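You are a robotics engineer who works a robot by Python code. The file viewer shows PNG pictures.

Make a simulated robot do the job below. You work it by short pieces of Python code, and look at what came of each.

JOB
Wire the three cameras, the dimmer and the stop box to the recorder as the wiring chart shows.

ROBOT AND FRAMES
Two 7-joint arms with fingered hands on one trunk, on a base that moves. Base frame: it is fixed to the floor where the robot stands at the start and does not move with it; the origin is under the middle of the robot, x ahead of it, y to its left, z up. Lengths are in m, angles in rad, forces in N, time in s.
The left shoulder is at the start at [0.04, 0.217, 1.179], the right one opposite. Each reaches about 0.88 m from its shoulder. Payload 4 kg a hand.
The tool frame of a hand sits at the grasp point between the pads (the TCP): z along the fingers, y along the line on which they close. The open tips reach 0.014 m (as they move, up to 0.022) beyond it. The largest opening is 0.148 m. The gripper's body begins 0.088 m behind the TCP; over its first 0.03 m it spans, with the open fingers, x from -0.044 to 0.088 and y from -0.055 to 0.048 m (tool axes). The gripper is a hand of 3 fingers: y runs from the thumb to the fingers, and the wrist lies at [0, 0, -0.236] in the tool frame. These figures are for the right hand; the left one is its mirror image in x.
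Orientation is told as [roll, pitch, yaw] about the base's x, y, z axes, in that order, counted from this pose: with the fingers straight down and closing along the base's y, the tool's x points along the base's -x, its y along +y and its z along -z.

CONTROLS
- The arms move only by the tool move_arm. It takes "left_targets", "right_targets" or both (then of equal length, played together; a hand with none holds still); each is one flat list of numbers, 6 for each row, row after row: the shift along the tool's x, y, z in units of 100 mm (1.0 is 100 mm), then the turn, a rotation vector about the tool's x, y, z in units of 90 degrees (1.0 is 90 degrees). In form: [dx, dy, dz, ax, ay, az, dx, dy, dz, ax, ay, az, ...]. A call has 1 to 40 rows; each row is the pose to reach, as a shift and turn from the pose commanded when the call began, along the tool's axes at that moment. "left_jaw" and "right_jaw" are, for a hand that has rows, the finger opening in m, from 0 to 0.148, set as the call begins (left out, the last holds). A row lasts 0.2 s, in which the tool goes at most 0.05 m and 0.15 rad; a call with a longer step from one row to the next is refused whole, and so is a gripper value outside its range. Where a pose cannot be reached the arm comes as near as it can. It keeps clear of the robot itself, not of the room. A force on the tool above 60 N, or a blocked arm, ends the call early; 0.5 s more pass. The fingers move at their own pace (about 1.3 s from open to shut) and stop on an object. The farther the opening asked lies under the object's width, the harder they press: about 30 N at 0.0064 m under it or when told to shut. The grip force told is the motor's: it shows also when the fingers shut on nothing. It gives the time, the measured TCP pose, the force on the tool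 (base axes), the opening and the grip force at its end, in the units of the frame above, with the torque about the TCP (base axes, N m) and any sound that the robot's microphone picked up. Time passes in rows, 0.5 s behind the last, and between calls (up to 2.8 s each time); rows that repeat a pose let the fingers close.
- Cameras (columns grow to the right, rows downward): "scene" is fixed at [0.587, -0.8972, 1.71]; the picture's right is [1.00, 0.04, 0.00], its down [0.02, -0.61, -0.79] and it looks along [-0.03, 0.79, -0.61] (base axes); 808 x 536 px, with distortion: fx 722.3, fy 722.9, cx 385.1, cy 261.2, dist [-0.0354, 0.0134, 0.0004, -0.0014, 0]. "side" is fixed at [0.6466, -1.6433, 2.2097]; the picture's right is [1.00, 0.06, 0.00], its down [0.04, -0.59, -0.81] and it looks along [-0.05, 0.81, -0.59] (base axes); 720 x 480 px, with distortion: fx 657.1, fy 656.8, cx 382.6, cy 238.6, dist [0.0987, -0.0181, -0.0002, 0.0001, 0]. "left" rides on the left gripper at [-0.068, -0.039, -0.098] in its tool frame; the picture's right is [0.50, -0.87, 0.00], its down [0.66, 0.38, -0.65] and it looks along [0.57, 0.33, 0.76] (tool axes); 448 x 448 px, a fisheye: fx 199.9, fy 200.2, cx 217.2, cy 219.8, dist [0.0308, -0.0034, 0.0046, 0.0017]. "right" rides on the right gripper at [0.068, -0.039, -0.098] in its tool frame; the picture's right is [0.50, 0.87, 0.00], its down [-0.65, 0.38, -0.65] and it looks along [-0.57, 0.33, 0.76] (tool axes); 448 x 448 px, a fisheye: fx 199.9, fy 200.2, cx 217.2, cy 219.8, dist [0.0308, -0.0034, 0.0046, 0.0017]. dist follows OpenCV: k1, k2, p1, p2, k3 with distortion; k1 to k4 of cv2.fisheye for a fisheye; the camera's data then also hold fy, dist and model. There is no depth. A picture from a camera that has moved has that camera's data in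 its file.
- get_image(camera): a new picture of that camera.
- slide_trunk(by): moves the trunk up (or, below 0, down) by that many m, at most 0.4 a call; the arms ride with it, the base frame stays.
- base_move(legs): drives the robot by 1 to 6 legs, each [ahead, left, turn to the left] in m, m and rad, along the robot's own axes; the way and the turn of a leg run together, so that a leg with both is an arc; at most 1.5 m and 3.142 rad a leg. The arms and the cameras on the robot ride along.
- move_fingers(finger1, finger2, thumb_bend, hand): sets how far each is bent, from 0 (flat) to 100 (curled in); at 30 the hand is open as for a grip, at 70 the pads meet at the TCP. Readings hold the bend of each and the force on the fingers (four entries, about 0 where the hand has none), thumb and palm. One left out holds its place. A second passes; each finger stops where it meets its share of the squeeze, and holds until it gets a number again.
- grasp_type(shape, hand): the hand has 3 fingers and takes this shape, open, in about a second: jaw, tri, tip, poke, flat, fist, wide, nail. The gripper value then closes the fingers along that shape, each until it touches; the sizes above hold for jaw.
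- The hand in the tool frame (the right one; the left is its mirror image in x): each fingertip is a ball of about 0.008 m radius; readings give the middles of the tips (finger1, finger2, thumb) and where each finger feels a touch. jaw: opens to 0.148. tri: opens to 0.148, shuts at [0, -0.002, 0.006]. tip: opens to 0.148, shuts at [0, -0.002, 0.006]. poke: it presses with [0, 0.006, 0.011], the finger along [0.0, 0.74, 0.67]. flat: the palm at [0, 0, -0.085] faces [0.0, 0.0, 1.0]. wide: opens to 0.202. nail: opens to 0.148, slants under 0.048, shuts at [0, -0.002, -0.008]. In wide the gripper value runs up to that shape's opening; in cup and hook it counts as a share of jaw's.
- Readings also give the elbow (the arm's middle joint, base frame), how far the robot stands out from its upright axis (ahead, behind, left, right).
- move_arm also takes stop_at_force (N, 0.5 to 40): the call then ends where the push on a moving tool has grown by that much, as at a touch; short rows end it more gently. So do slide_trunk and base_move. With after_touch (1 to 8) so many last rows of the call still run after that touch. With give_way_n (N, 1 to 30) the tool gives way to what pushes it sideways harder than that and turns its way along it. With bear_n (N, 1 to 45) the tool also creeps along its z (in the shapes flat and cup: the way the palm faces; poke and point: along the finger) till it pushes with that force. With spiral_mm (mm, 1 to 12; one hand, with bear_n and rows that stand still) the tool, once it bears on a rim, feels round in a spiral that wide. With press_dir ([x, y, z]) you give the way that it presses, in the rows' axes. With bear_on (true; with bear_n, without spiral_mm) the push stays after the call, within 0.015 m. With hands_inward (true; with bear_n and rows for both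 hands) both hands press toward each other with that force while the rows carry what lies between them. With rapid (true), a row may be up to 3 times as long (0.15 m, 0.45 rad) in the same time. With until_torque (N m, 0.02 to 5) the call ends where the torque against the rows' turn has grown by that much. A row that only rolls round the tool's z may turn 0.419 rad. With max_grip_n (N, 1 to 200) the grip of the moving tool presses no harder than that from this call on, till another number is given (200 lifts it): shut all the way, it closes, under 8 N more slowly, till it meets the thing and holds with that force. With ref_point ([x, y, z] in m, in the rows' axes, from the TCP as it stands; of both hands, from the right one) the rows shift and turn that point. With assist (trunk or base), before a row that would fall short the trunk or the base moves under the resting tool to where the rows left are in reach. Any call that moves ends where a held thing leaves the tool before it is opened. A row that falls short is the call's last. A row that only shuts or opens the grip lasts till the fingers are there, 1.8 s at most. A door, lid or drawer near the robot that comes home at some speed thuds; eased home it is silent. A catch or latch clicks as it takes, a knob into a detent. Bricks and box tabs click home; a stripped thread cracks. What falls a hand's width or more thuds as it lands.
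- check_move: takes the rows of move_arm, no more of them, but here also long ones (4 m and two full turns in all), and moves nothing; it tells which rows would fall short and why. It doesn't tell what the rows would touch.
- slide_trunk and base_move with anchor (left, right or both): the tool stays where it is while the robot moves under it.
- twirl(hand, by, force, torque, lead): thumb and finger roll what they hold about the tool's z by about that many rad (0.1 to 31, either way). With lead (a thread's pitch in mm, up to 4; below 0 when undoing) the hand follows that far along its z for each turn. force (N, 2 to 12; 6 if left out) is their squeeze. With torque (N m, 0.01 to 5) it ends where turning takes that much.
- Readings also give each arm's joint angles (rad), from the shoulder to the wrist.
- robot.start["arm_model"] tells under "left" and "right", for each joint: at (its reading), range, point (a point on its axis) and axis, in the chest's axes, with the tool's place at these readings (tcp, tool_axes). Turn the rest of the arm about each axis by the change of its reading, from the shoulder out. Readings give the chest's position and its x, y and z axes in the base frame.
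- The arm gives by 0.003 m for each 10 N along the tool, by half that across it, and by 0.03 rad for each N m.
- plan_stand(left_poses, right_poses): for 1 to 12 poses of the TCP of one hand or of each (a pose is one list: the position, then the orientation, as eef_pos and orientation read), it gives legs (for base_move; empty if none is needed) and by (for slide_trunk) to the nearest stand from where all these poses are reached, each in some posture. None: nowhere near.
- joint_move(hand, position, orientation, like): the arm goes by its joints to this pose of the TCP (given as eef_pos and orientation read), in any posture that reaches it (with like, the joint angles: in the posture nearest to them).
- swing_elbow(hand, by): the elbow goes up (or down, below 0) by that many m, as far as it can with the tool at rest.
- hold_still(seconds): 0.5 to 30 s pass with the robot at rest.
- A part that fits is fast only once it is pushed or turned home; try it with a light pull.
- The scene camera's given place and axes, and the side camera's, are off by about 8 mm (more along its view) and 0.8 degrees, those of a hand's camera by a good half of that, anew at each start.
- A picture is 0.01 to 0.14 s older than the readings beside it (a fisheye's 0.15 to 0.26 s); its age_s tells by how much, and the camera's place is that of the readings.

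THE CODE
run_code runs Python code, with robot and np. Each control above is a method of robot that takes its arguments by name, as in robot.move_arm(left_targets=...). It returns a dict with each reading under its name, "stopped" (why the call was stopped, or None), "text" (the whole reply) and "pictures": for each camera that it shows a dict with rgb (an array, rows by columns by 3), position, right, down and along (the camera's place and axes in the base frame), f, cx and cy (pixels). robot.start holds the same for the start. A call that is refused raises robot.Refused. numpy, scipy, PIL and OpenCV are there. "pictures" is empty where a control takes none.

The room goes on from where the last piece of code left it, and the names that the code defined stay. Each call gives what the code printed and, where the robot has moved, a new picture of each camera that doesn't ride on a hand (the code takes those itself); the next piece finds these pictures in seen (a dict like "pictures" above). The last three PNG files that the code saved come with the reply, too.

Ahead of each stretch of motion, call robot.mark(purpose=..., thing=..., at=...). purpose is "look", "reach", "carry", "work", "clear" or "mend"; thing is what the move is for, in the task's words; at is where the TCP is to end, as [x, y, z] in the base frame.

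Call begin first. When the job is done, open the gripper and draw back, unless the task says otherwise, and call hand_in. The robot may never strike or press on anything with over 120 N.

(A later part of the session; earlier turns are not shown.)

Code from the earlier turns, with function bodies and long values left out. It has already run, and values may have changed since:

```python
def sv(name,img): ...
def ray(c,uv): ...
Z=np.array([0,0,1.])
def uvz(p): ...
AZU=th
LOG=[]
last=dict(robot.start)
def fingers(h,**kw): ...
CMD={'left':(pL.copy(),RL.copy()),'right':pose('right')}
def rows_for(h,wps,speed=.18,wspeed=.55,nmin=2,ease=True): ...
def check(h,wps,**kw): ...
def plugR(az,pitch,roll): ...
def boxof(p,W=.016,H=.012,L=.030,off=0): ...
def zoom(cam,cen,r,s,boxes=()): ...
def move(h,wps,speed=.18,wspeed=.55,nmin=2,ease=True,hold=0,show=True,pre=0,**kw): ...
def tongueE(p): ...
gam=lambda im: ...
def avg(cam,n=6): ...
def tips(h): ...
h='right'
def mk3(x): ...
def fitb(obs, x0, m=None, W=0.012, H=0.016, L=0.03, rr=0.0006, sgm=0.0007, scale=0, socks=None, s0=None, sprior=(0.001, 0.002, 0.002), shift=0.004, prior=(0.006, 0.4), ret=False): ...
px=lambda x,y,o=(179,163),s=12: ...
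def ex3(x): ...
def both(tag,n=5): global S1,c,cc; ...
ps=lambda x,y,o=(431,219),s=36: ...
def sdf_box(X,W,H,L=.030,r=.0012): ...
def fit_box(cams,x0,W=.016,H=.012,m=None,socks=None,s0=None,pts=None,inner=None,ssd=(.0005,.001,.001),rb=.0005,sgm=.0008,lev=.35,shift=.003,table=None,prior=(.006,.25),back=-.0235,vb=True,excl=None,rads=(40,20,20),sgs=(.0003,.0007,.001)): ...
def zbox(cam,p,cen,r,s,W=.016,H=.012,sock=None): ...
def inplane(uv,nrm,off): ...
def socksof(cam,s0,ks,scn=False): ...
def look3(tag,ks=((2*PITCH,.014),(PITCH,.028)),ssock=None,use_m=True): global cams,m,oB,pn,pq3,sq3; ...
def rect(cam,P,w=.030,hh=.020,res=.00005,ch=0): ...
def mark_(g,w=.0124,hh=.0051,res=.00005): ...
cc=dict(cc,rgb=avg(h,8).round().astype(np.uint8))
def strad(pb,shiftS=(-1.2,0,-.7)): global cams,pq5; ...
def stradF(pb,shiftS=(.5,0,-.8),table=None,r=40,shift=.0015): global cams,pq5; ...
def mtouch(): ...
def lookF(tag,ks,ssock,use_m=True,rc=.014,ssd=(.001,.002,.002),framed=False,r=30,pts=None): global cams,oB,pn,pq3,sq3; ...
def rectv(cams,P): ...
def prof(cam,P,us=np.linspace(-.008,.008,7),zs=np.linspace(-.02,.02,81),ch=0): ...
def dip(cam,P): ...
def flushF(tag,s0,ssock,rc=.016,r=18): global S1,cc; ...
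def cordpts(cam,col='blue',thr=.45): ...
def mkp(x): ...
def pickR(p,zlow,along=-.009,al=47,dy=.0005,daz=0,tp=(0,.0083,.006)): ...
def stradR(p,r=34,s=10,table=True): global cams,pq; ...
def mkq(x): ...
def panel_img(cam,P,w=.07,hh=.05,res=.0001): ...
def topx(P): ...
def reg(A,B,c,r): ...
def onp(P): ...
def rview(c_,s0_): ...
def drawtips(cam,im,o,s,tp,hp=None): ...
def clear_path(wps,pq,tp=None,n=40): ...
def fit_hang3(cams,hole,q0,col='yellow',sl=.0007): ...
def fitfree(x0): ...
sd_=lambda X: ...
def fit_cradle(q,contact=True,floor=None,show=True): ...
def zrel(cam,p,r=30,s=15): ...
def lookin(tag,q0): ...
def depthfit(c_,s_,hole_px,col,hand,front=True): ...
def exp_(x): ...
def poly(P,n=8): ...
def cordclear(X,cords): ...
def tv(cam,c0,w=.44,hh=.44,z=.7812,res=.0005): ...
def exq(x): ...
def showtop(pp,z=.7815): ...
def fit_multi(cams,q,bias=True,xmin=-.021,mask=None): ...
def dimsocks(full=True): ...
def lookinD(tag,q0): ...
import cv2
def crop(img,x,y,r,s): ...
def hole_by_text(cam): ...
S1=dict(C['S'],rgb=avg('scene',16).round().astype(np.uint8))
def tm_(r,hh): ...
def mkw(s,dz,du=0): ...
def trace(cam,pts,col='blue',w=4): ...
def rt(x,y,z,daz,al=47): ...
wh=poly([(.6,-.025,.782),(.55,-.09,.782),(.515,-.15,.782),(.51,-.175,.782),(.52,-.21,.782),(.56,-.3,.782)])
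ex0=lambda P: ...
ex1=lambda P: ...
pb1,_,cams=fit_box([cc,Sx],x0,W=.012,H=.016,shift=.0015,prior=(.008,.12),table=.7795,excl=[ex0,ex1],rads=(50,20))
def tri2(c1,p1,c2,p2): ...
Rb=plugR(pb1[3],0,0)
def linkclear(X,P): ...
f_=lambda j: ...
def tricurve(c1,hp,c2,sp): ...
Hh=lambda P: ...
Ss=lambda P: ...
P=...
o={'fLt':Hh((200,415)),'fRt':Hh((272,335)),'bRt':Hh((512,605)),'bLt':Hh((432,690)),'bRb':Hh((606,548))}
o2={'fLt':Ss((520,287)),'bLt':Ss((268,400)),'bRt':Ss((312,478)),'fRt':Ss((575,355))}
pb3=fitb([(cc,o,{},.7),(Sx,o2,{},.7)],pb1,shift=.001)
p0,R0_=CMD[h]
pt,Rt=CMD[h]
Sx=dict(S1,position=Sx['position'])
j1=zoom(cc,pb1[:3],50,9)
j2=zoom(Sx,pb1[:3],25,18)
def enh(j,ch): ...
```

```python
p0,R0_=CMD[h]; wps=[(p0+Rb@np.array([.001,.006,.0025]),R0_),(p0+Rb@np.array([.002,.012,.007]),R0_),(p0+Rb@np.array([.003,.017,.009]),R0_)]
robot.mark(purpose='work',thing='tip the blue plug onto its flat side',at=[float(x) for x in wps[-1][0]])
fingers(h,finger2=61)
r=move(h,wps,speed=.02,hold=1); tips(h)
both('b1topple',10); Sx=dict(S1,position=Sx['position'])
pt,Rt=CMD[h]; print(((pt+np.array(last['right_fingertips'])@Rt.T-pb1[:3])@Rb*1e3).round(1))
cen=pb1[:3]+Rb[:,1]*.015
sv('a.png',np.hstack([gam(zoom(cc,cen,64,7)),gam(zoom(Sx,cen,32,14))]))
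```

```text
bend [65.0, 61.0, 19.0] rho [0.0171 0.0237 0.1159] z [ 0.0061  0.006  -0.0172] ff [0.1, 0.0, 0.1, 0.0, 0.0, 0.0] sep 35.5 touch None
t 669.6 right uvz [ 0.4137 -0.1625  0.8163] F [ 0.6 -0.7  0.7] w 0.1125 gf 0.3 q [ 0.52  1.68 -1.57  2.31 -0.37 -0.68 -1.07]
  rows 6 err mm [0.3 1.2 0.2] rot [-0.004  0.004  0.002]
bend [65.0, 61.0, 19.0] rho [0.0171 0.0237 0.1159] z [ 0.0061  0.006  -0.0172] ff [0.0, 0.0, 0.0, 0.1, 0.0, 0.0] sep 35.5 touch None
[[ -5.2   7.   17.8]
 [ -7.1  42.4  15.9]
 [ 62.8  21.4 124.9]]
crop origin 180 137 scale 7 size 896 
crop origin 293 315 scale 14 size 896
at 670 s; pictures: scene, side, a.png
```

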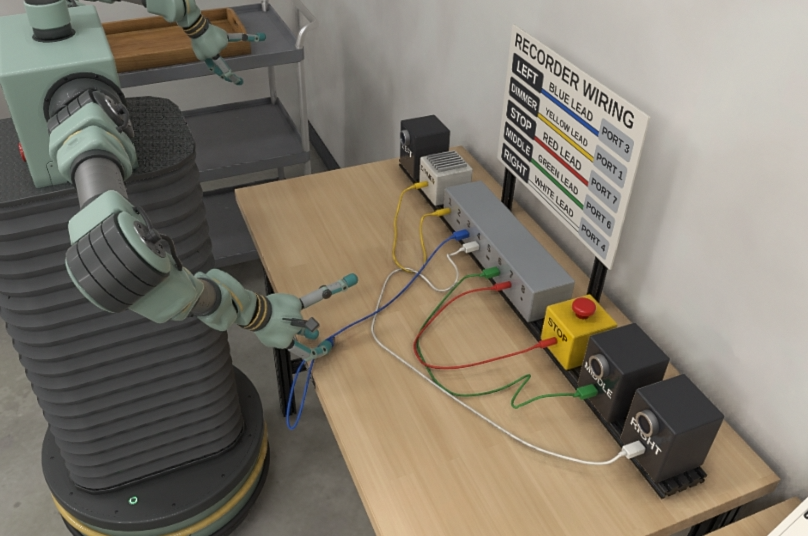

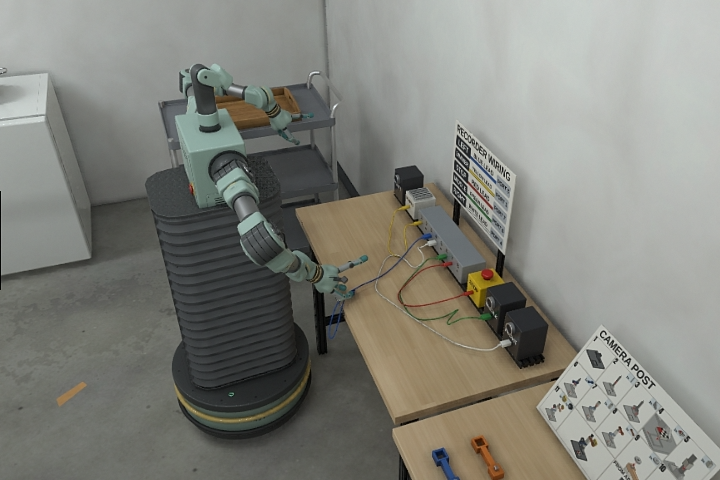

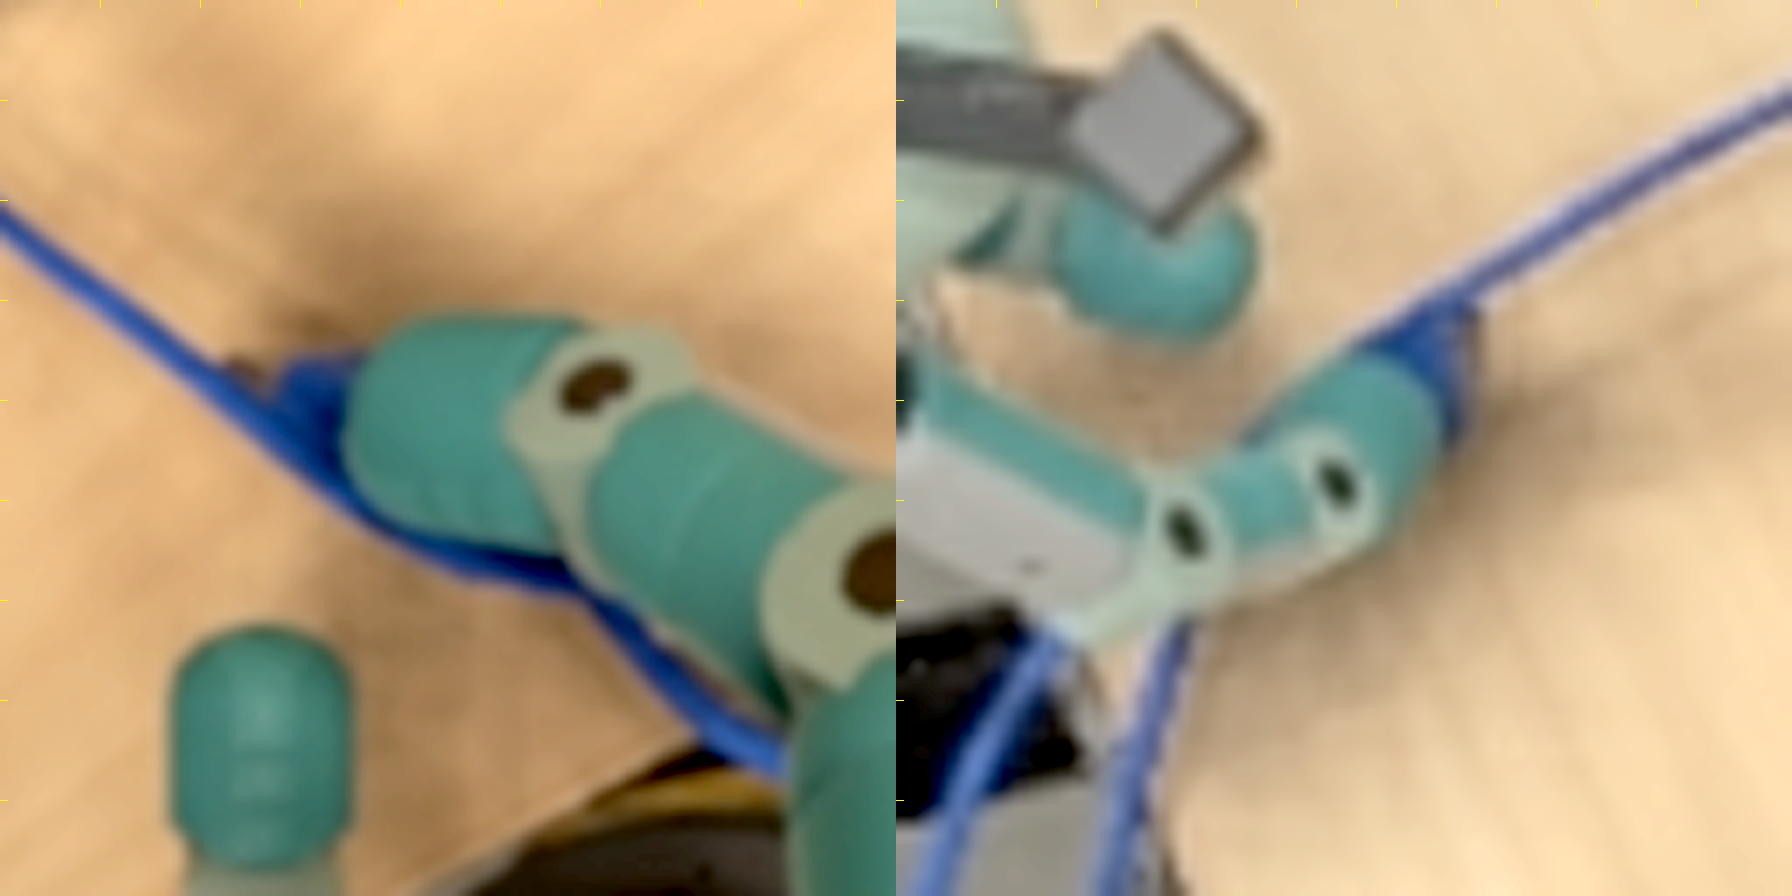

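```python
print(LOG[-1]['text'][:200]); print(uvz(CMD[h][0]), last['right_bend'])
both('b1topple2',20); Sx=dict(S1,position=Sx['position'])
pe=np.r_[pb1[:3]+Rb@np.array([.001,.008,0]),pb1[3]+.08,0,0]
pf=np.r_[pb1[:3]+Rb@np.array([.001,.02,-.002]),pb1[3],0,0]
cen=pb1[:3]+Rb[:,1]*.015
sv('a.png',np.hstack([gam(zoom(cc,cen,64,7,[boxof(pe,.012,.016),tongueE(pe)])),gam(zoom(Sx,cen,32,14,[boxof(pe,.012,.016),tongueE(pe)]))]))
sv('b.png',np.hstack([enh(zoom(cc,cen,64,7),2),enh(zoom(Sx,cen,32,14),2)]))
cl=robot.get_image(camera='left')['pictures']['left']; sv('c.png',np.hstack([cv2.resize(cl['rgb'],None,fx=2,fy=2),gam(crop(avg('side',16).round().astype(np.uint8),348,298,32,14))]))
```

```text
clock: 669.6
left_eef_pos: [0.1453, 0.8322, 0.939]
left_orientation: [-0.529, 0.142, 2.286]
left_contact_force: [-0.9, 0.6, 0.5]
left_torque: [0.0, -0.01, -0.02]
left_grip_width: 0.1153
left_gripper_f
[ 0.4134 -0.1637  0.8161] [65.0, 61.0, 19.0]
crop origin 180 137 scale 7 size 896 
crop origin 293 315 scale 14 size 896 
crop origin 180 137 scale 7 size 896 
crop origin 293 315 scale 14 size 896
at 670 s; pictures: a.png, b.png, c.png
```

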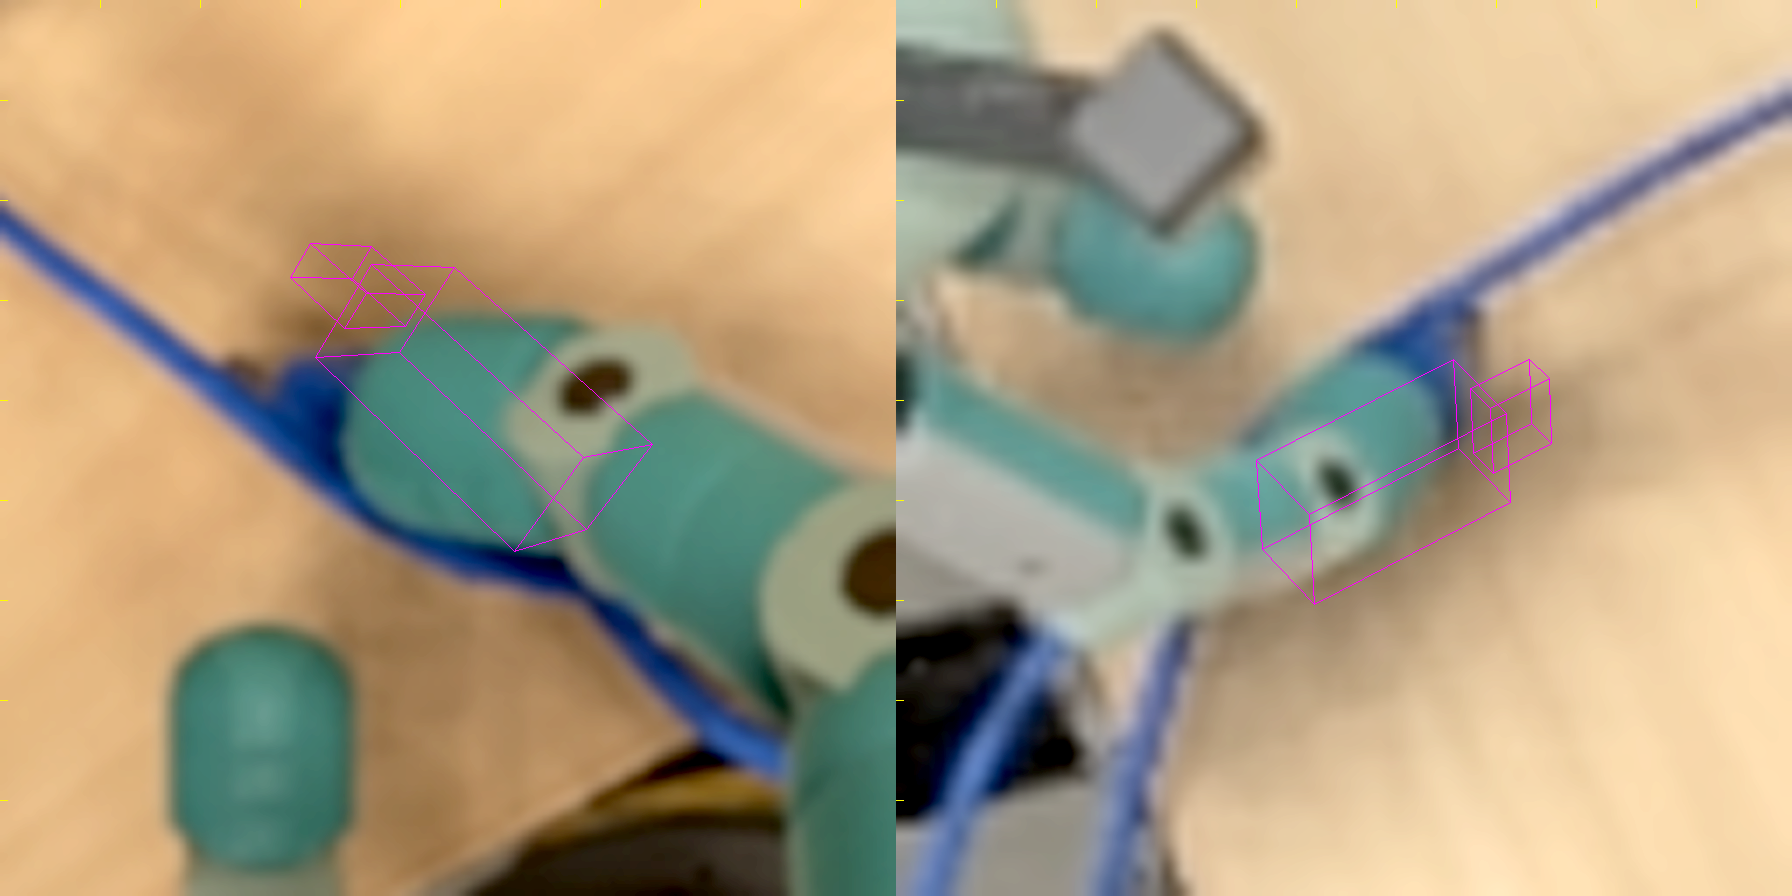

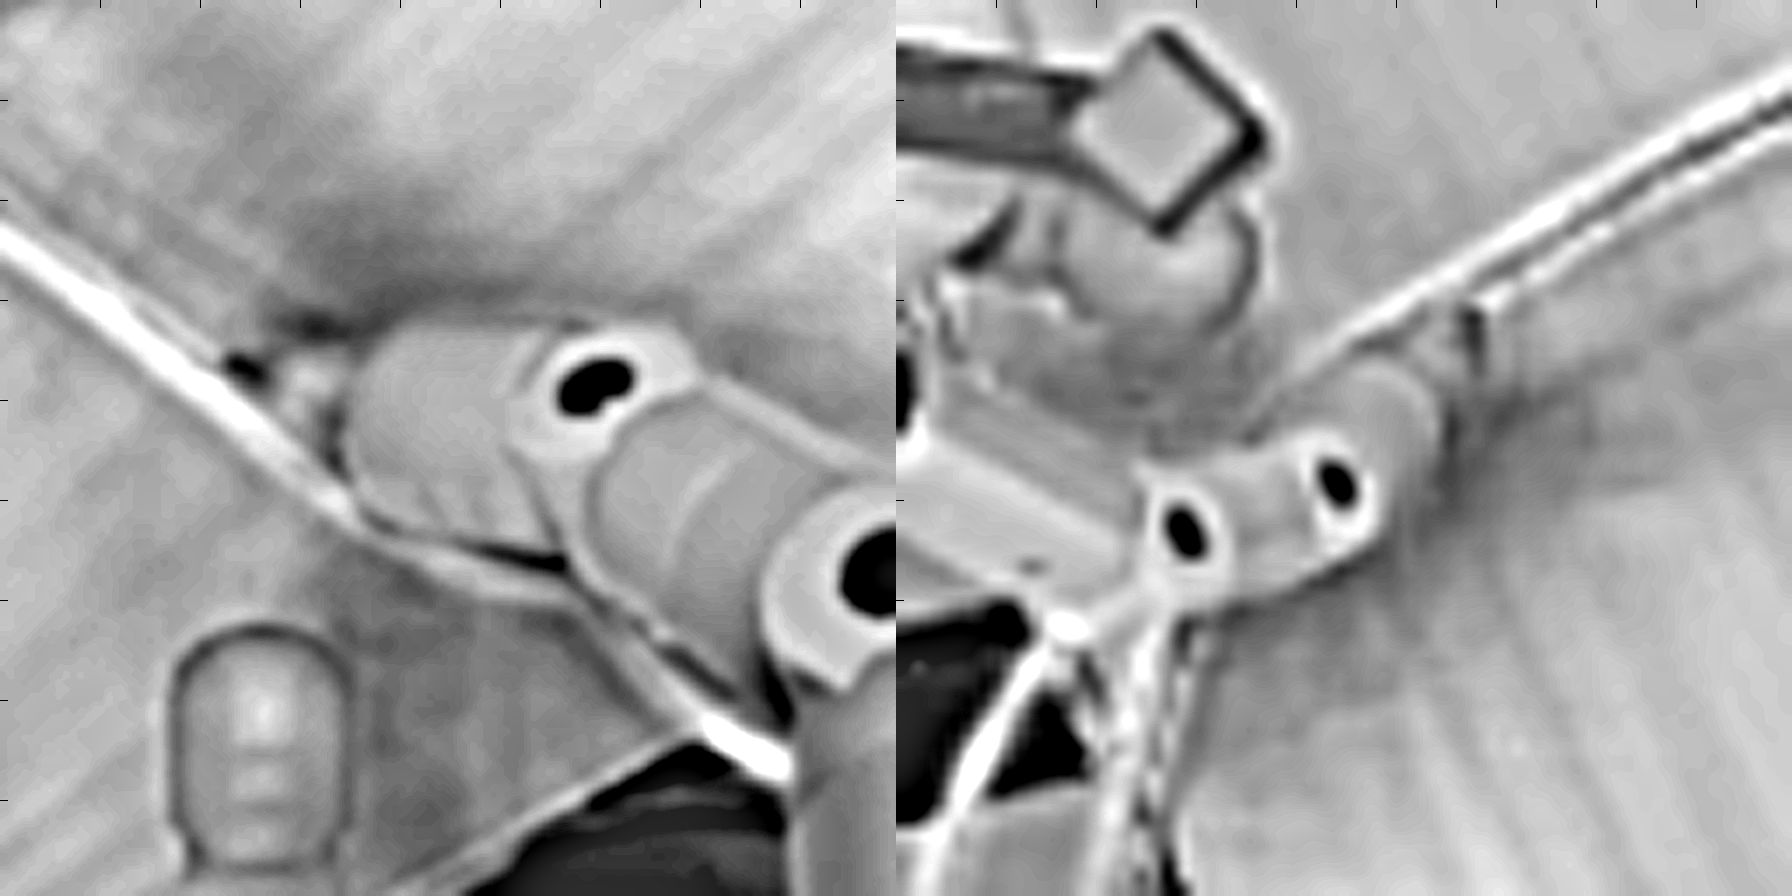

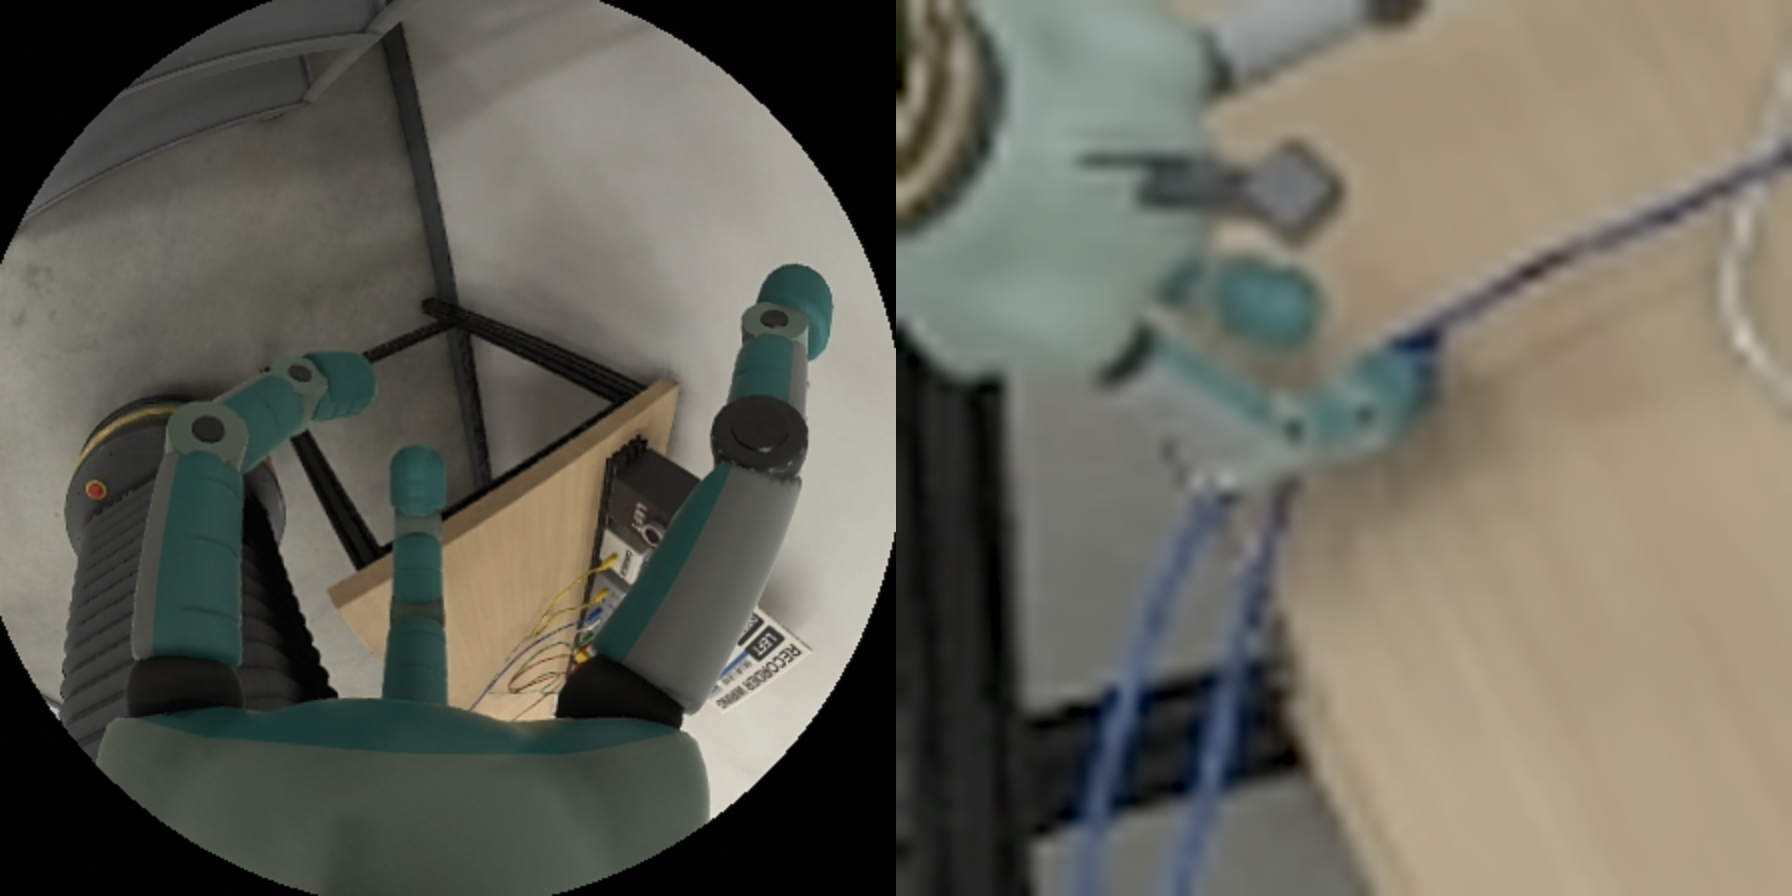

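```python
hp=trace(cc,[(120,128),(150,146),(180,167),(205,187)],w=6); hp=np.r_[hp[::3],np.array([(250,425),(340,505),(400,550),(480,582)])/7-.5+[180,137]]
sp=np.r_[trace(Sx,[(410,281),(385,301),(357,322),(337,334)],w=3),np.array([(540,305),(460,350),(350,440)])/14-.5+[293,315]]
Pc=tricurve(cc,hp,Sx,sp); print(((Pc-pb1[:3])@Rb*1e3).round(1))
wh_=tricurve(cc,trace(dict(cc,rgb=np.dstack([cc['rgb'][...,0]*0,cc['rgb'][...,1],cc['rgb'][...,2]])),[(150,160),(170,152)],w=1) if False else np.zeros((1,2))+200,Sx,sp)
sv('a.png',tv(Sx,(.50,-.13),w=.3,hh=.3,res=.0004))
```

```text
[[221.3  84.1  -9.5]
 [199.4  75.3  -9. ]
 [179.6  67.8  -8. ]
 [162.1  61.6  -7.2]
 [147.4  57.2  -6.9]
 [133.9  54.1  -6.7]
 [124.2  52.4  -8.2]
 [115.6  52.4 -10. ]
 [105.8  51.5 -10.2]
 [ 94.9  49.6  -9. ]
 [ 83.   46.5  -6. ]
 [ 71.9  42.9  -2.8]
 [ 62.5  40.   -0.8]
 [ 53.7  37.    1.2]
 [ 45.6  34.2   3.1]
 [ 39.5  33.    2.8]
 [ 20.7  30.9   1.5]
 [  6.2  29.4   0.2]
 [ -1.5  29.1  -2.9]]
at 670 s; pictures: a.png
```

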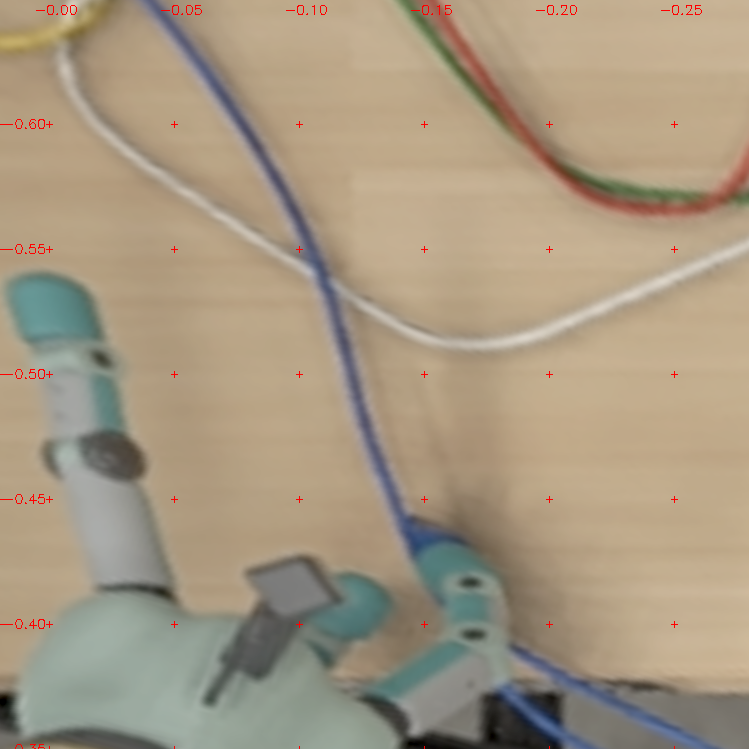

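```python
tR=np.array(last['right_fingertips'])[0]
wps=[rt(10,7,29,0),rt(48,36,31,-4),rt(69,62,20,-8),rt(70,62,2.5,-8)]
print(check(h,wps,speed=.08)); X=rows_for(h,wps,speed=.08); print(linkclear(X,Pc[8:]+Z*.008))
if 'every row' in check(h,wps,speed=.08):
    robot.mark(purpose='mend',thing='blue cord lying across its own free plug',at=[float(x) for x in wps[-1][0]])
    r=move(h,wps,speed=.08,hold=1); tips(h)
    both('b1side2',8); Sx=dict(S1,position=Sx['position'])
    sv('a.png',np.hstack([gam(zoom(cc,pb1[:3]+Rb@[.015,.015,0],90,5)),gam(zoom(Sx,pb1[:3]+Rb@[.015,.015,0],45,10))]))
```

```text
every row is in reach
right fingertips at the last pose, as now bent (base frame): [[0.482, 0.092, 0.79], [0.464, 0.123, 0.788], [0.536, 0.136, 0.897]]
[[19. 23. 20. 13. 10.  9.  3.  3.]
 [11. 15. 22. 29. 37. 46. 44. 43.]]
t 672.1 right uvz [ 0.4771 -0.0938  0.8014] F [-0.   0.4  2.2] w 0.1125 gf 0.8 q [ 0.53  1.37 -1.38  2.35  0.18 -1.13 -1.24]
  rows 9 err mm [-1.5  1.3  0.6] rot [0.002 0.006 0.002]
bend [65.0, 62.0, 19.0] rho [0.0171 0.0237 0.1159] z [ 0.0061  0.0057 -0.0172] ff [0.0, 1.7, 0.0, 0.1, 0.0, 0.0] sep 35.9 touch [None, [-0.0183, 0.015, 0.015], None]
crop origin 274 104 scale 5 size 900 
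crop origin 287 299 scale 10 size 900
at 672 s; pictures: scene, side, a.png
```

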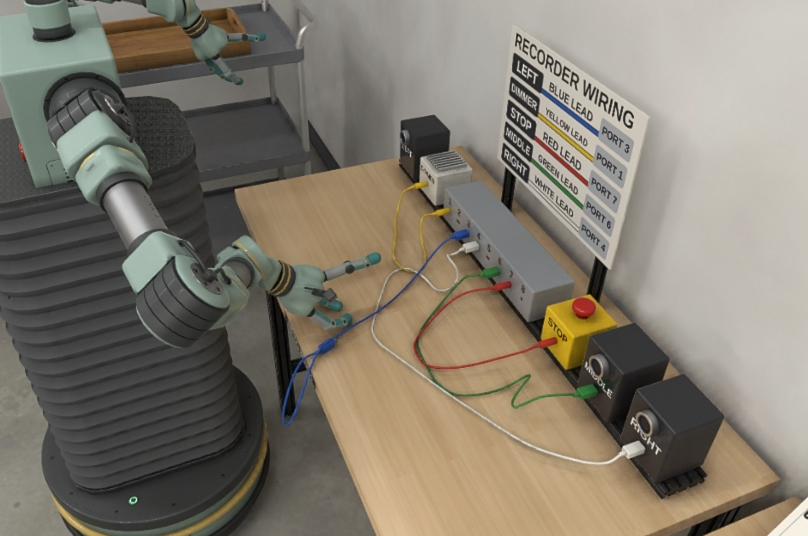

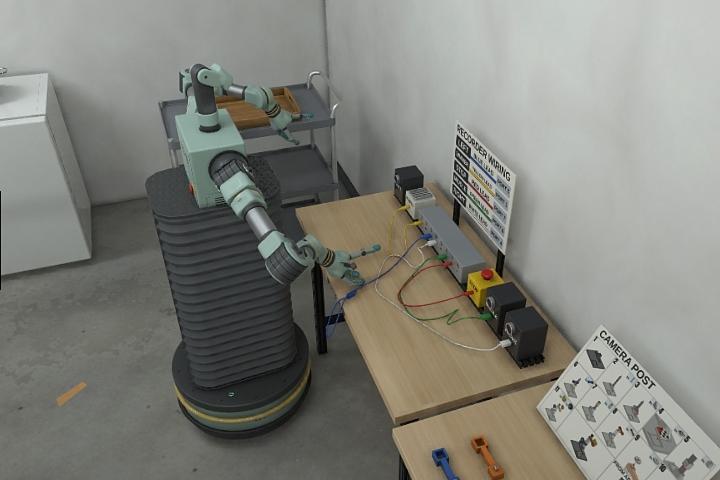

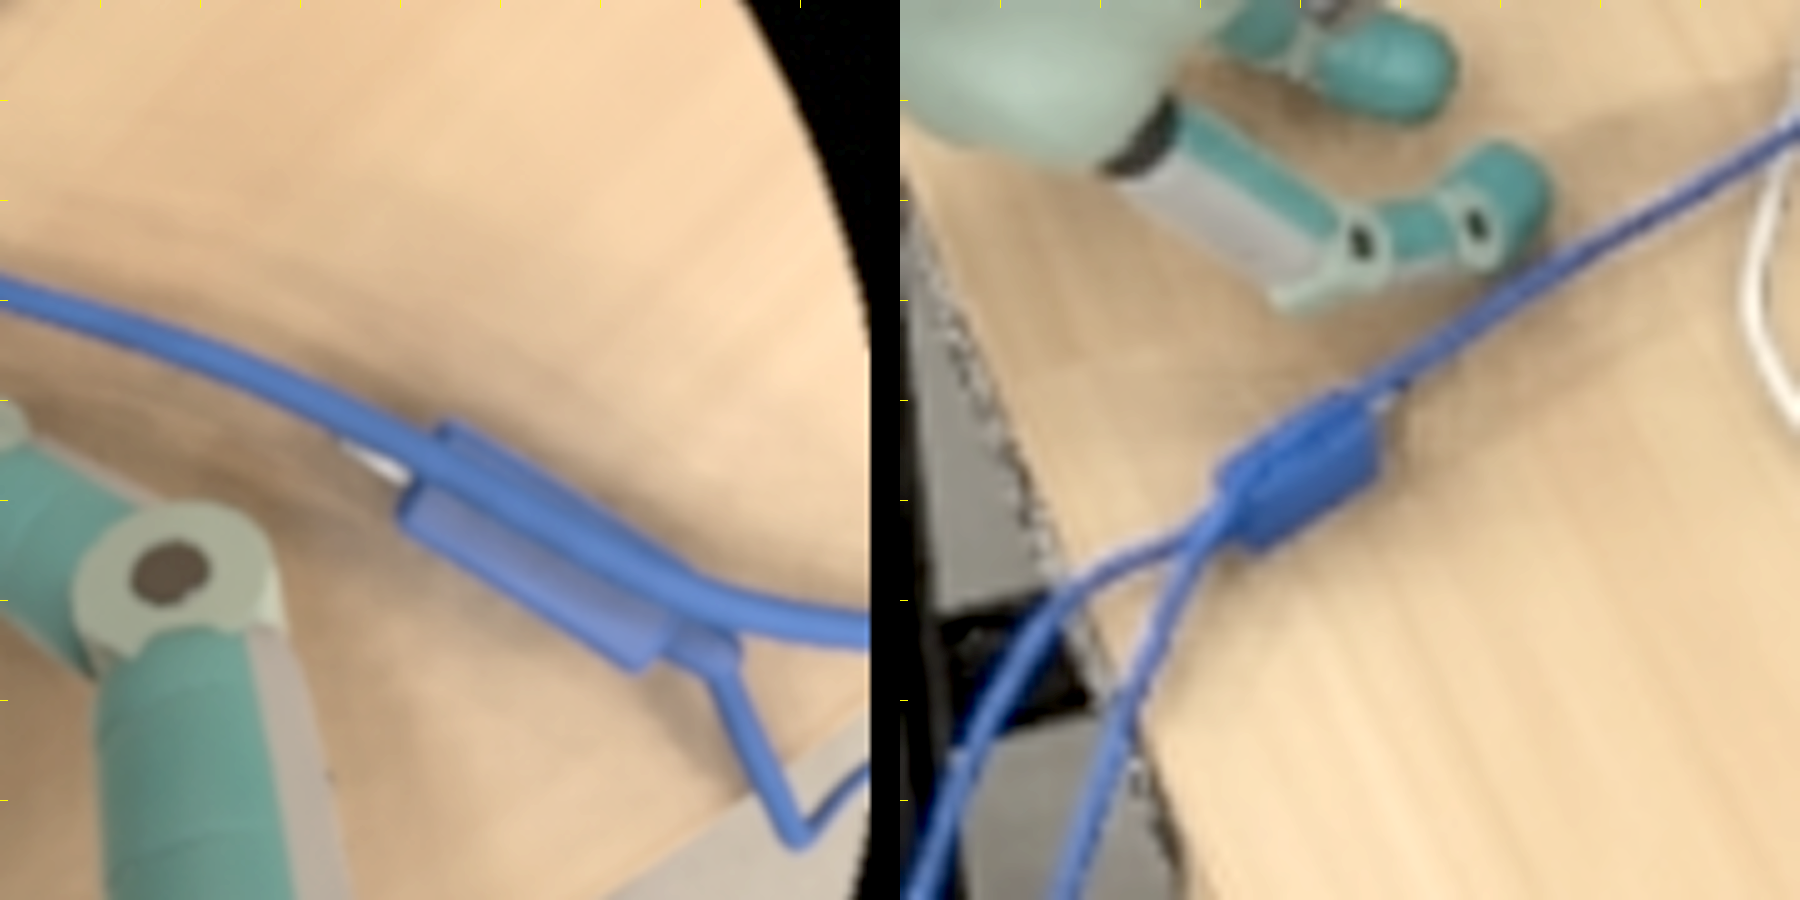

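```python
Hh=lambda P:(np.array(P)+0.)/5-.5+[274,104]; Ss=lambda P:(np.array(P)+0.)/10-.5+[287,299]
o={'fLt':Hh((397,518)),'fRt':Hh((446,419)),'bLt':Hh((638,675))}
o2={'fLt':Ss((447,390)),'bLt':Ss((316,472)),'bRb':Ss((352,553)),'fRb':Ss((484,474))}
x0=np.r_[pb1[:3]+Rb@np.array([0,.012,0]),pb1[3]+.25,0,0]
pb2=fitb([(cc,o,{},.5),(Sx,o2,{},.7)],x0,shift=.001,prior=(.01,.15))
pb2,_,cams=fit_box([cc,Sx],pb2,W=.012,H=.016,shift=.001,prior=(.003,.05),table=.7798,rads=(50,20))
print(((pb2[:3]-pb1[:3])@Rb*1e3).round(1))
sv('a.png',np.hstack([zbox(cams[0],pb2,pb2[:3],60,7,W=.012,H=.016),zbox(cams[1],pb2,pb2[:3],30,14,W=.012,H=.016)]))
Rb2=plugR(pb2[3],0,0)
hp=Hh([(0,290),(100,320),(200,353),(300,397),(400,445),(500,505),(600,555),(700,597),(800,622),(865,632)])
sp=Ss([(899,130),(800,185),(700,243),(600,305),(500,373),(420,425),(350,475),(315,520),(270,600),(230,700)])
Pc=tricurve(cc,hp,cams[1],sp); print(((Pc-pb2[:3])@Rb2*1e3).round(1)); pt,Rt=CMD[h]; print('tips',((pt+np.array(last['right_fingertips'])@Rt.T-pb2[:3])@Rb2*1e3).round(1))
```

```text
centre [ 0.4209 -0.1676  0.7869] az 20.5 pitch 2.4 roll 6.0 sd [0.6 2.4 5.3] scale 1.000 rms 0.40 pinch None
centre [ 0.4204 -0.1682  0.7886] az 21.0 pitch 3.1 roll 2.7 sd [0.5 1.4 1.7] bias [-0.12 -0.05] pts [254, 80] rms 0.26 pinch None shift [ 0.6 -0.1 -0.2]
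[ 2.3 15.9  0.9]
crop origin 322 152 scale 7 size 840 
crop origin 296 316 scale 14 size 840 
[[ 62.    2.7   7.3]
 [ 49.7   1.    9.3]
 [ 38.7  -0.5  10.4]
 [ 28.1  -1.1  10.4]
 [ 17.8  -1.6  10.5]
 [  6.9  -1.5   9.8]
 [ -3.5  -2.4  10.1]
 [-13.4  -4.2  11.3]
 [-23.5  -7.4   9.9]
 [-31.  -10.2   7.2]]
tips [[ 74.6  33.8   1.6]
 [ 84.   68.4   0.4]
 [143.7  26.7 108.6]]
at 672 s; pictures: a.png
```

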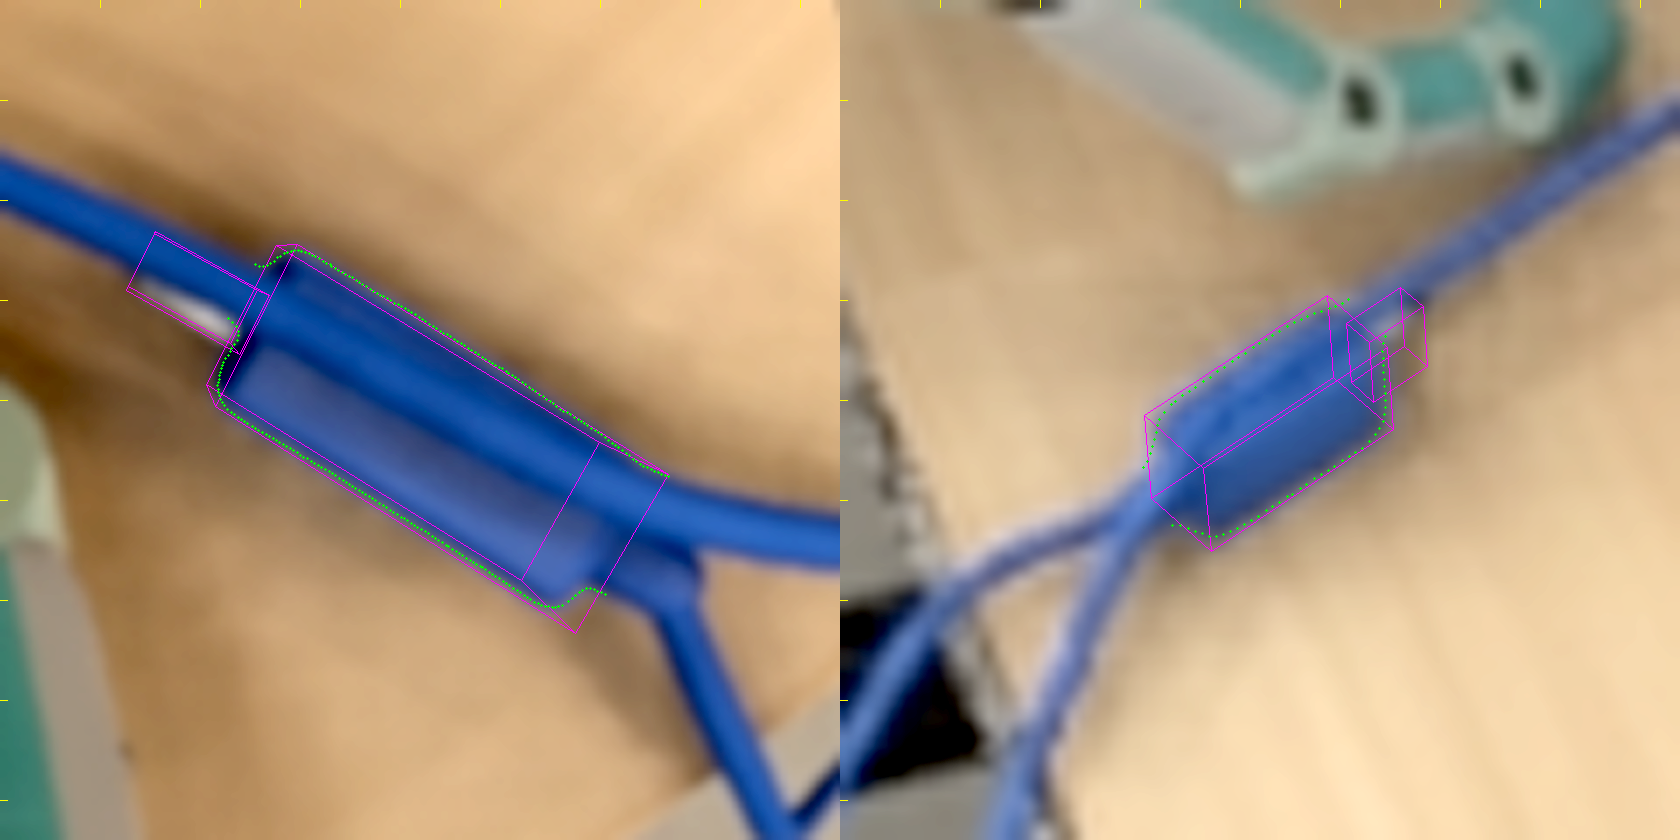

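```python
robot.mark(purpose='mend',thing='blue cord off its own free plug',at=[float(x) for x in pb2[:3]+Rb2@[.045,0,.013]])
fingers(h,finger1=64,finger2=64)
tR=np.array(last['right_fingertips'])[0]; Rb=Rb2; azb=np.degrees(pb2[3]-AZU); pb1_old=pb1.copy(); pb1=pb2.copy(); pb1[2]=.7882; pb1[4:]=0
pt,Rt=CMD[h]; print('tips',((pt+np.array(last['right_fingertips'])@Rt.T-pb1[:3])@Rb*1e3).round(1))
wps=[rt(73,22,3.5,-18),rt(71,0,4,-15),rt(64,-18,2.6,-9),rt(48,-19,1.9,-4)]
pl=np.array([pb1[:3]+Rb@np.array([x,y,8])/1000 for x in np.linspace(-15,15,11) for y in(-6,0,6)]+[pb1[:3]+Rb@np.array([x,0,6])/1000 for x in(18,21,24)])
X=rows_for(h,wps,speed=.04); print(linkclear(X,pl)); print(linkclear(X,wh))
if linkclear(X,pl).min()>=2.5:
    r=move(h,wps,speed=.04,hold=1); tips(h)
    both('b1swept2',8); Sx=dict(S1,position=cams[1]['position'])
    sv('a.png',np.hstack([gam(zoom(cc,pb1[:3]+Rb[:,0]*.02,90,5,[boxof(pb1,.012,.016)])),gam(zoom(Sx,pb1[:3]+Rb[:,0]*.015,45,10,[boxof(pb1,.012,.016)]))]))
```

```text
bend [64.0, 66.0, 19.0] rho [0.0198 0.0157 0.1159] z [ 0.0057  0.0054 -0.0172] ff [0.1, 0.1, 0.1, 0.0, 0.0, 0.0] sep 29.4 touch None
tips [[ 72.5  32.4   0.8]
 [ 82.2  60.2   2.1]
 [143.7  26.7 109. ]]
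[[10.  9.  6.  9. 14. 22. 25. 24. 21.]
 [72. 67. 61. 55. 47. 38. 31. 24. 19.]]
[[40. 35. 29. 23. 20. 18. 19. 25. 30.]
 [56. 51. 45. 39. 34. 30. 32. 38. 44.]]
t 675.3 right uvz [ 0.4708 -0.1505  0.8024] F [0.  0.3 0.1] w 0.1134 gf 0.0 q [ 0.52  1.57 -1.4   2.16 -0.16 -0.48 -1.39]
  rows 10 err mm [0.7 1.4 0.6] rot [-0.004  0.001  0.004]
bend [64.0, 64.0, 19.0] rho [0.0198 0.0192 0.1159] z [ 0.0057  0.0063 -0.0172] ff [0.0, 0.0, 0.0, 0.1, 0.0, 0.1] sep 33.5 touch None
crop origin 170 161 scale 5 size 900 
crop origin 288 297 scale 10 size 900
at 675 s; pictures: scene, side, a.png
```

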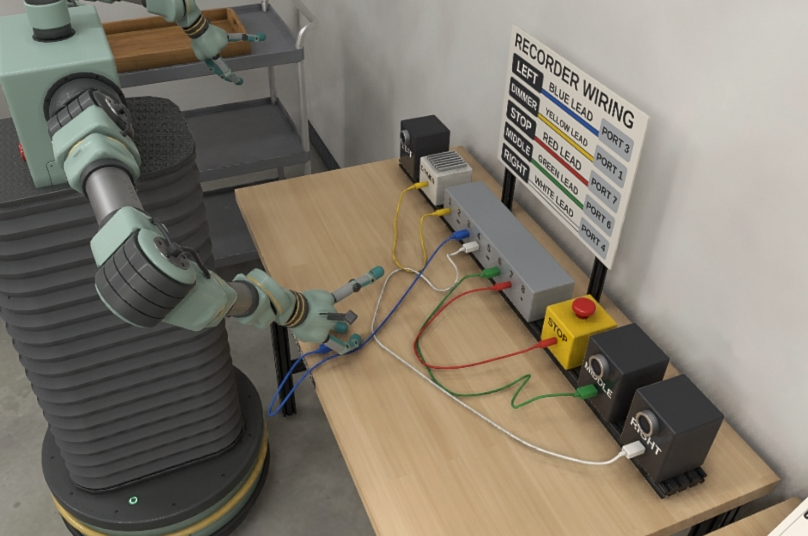

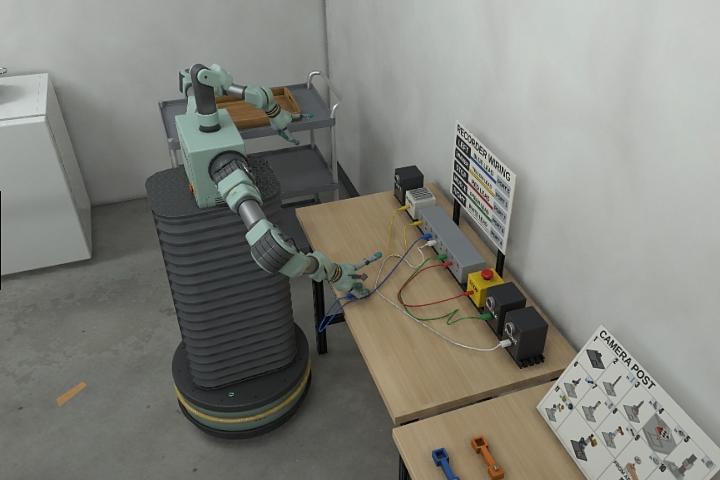

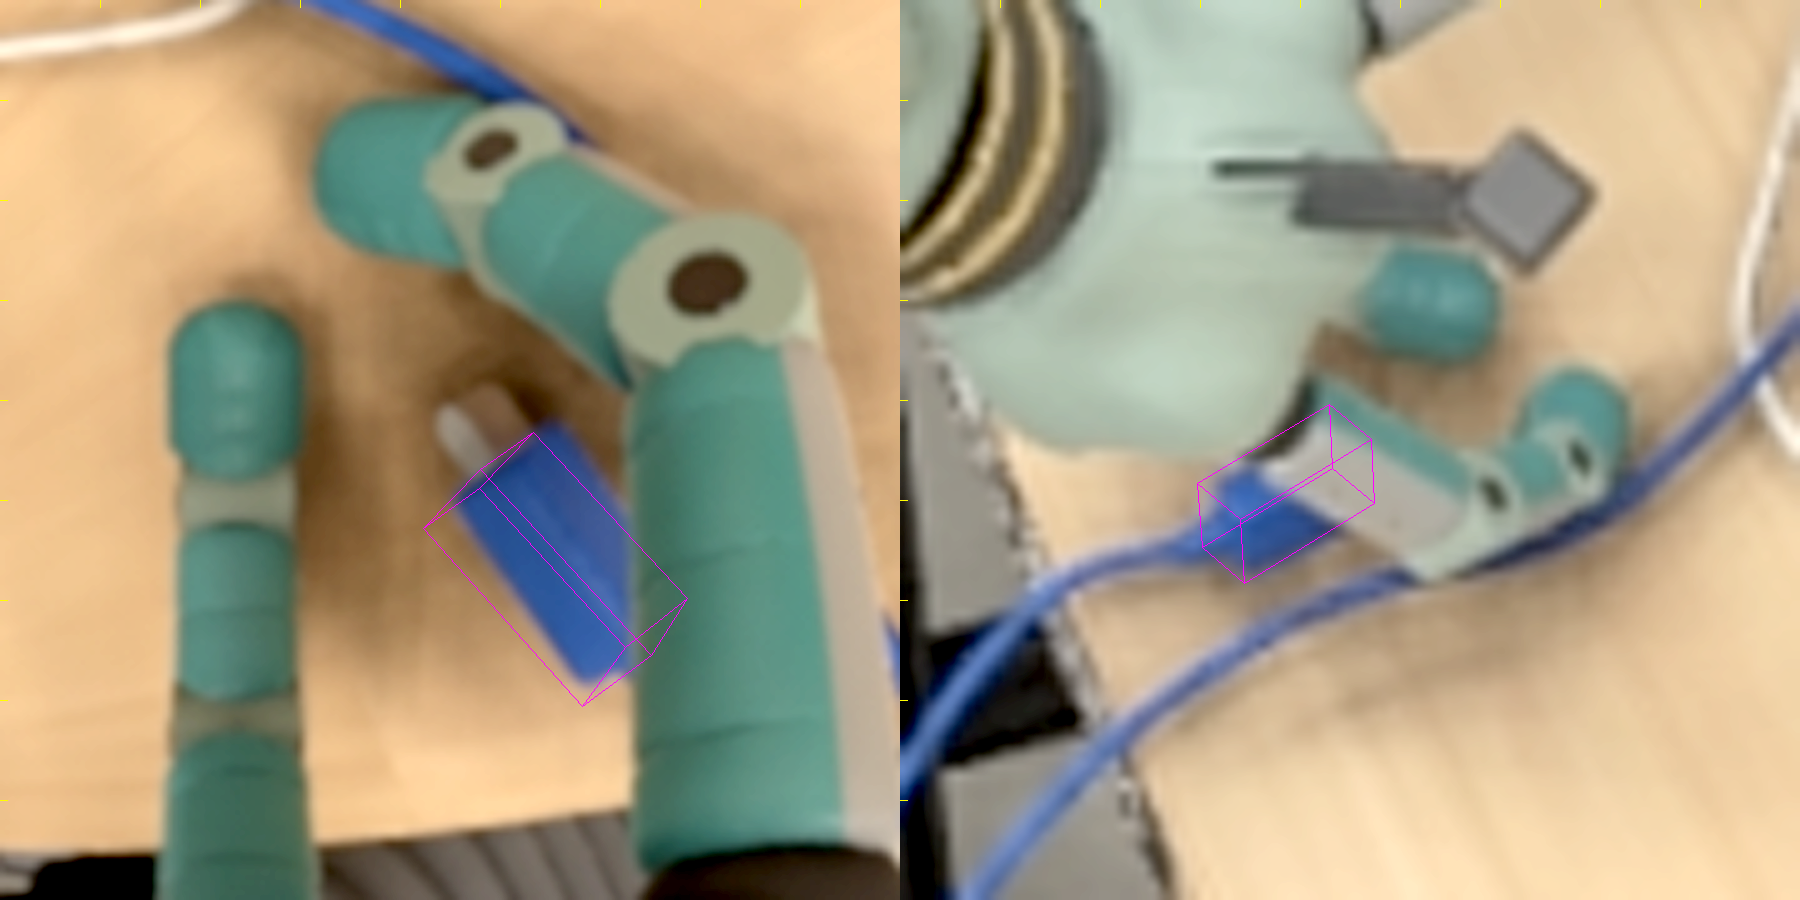

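```python
x0=np.r_[pb1[:3]+Rb@np.array([.002,-.002,0]),pb1[3]-.18,0,0]
Hh=lambda P:(np.array(P)+0.)/5-.5+[170,161]
o={'fLt':Hh((452,507)),'bLt':Hh((587,688)),'fRb':Hh((560,420))}
pb2=fitb([(cc,o,{},.5)],x0,prior=(.003,.12))
pb2,_,cams=fit_box([cc,Sx],pb2,W=.012,H=.016,shift=.001,prior=(.003,.05),table=.7802,rads=(45,20),excl=[None,lambda P:(P[:,1]>297+58-(P[:,0]-322)*.45)|(P[:,0]<318)])
Rb2=plugR(pb2[3],0,0); pt,Rt=CMD[h]; print('tips',((pt+np.array(last['right_fingertips'])@Rt.T-pb2[:3])@Rb2*1e3).round(1))
sv('a.png',np.hstack([zbox(cams[0],pb2,pb2[:3],60,7,W=.012,H=.016),zbox(cams[1],pb2,pb2[:3],30,14,W=.012,H=.016)]))
```

```text
centre [ 0.4211 -0.1708  0.7877] az 11.7 pitch 4.0 roll -3.6 sd [2.5 3.1 3.9] scale 1.000 rms 0.29 pinch None
centre [ 0.4214 -0.1708  0.7883] az 12.5 pitch 0.9 roll -3.1 sd [1.2 1.2 1.8] bias [-0.37 -0.66] pts [165, 43] rms 0.22 pinch None shift [-0.3 -0.   0. ]
tips [[ 49.8  -8.9   1.8]
 [ 48.5  24.6   2.4]
 [117.9  13.  110. ]]
crop origin 224 211 scale 7 size 840 
crop origin 297 317 scale 14 size 840
at 675 s; pictures: a.png
```

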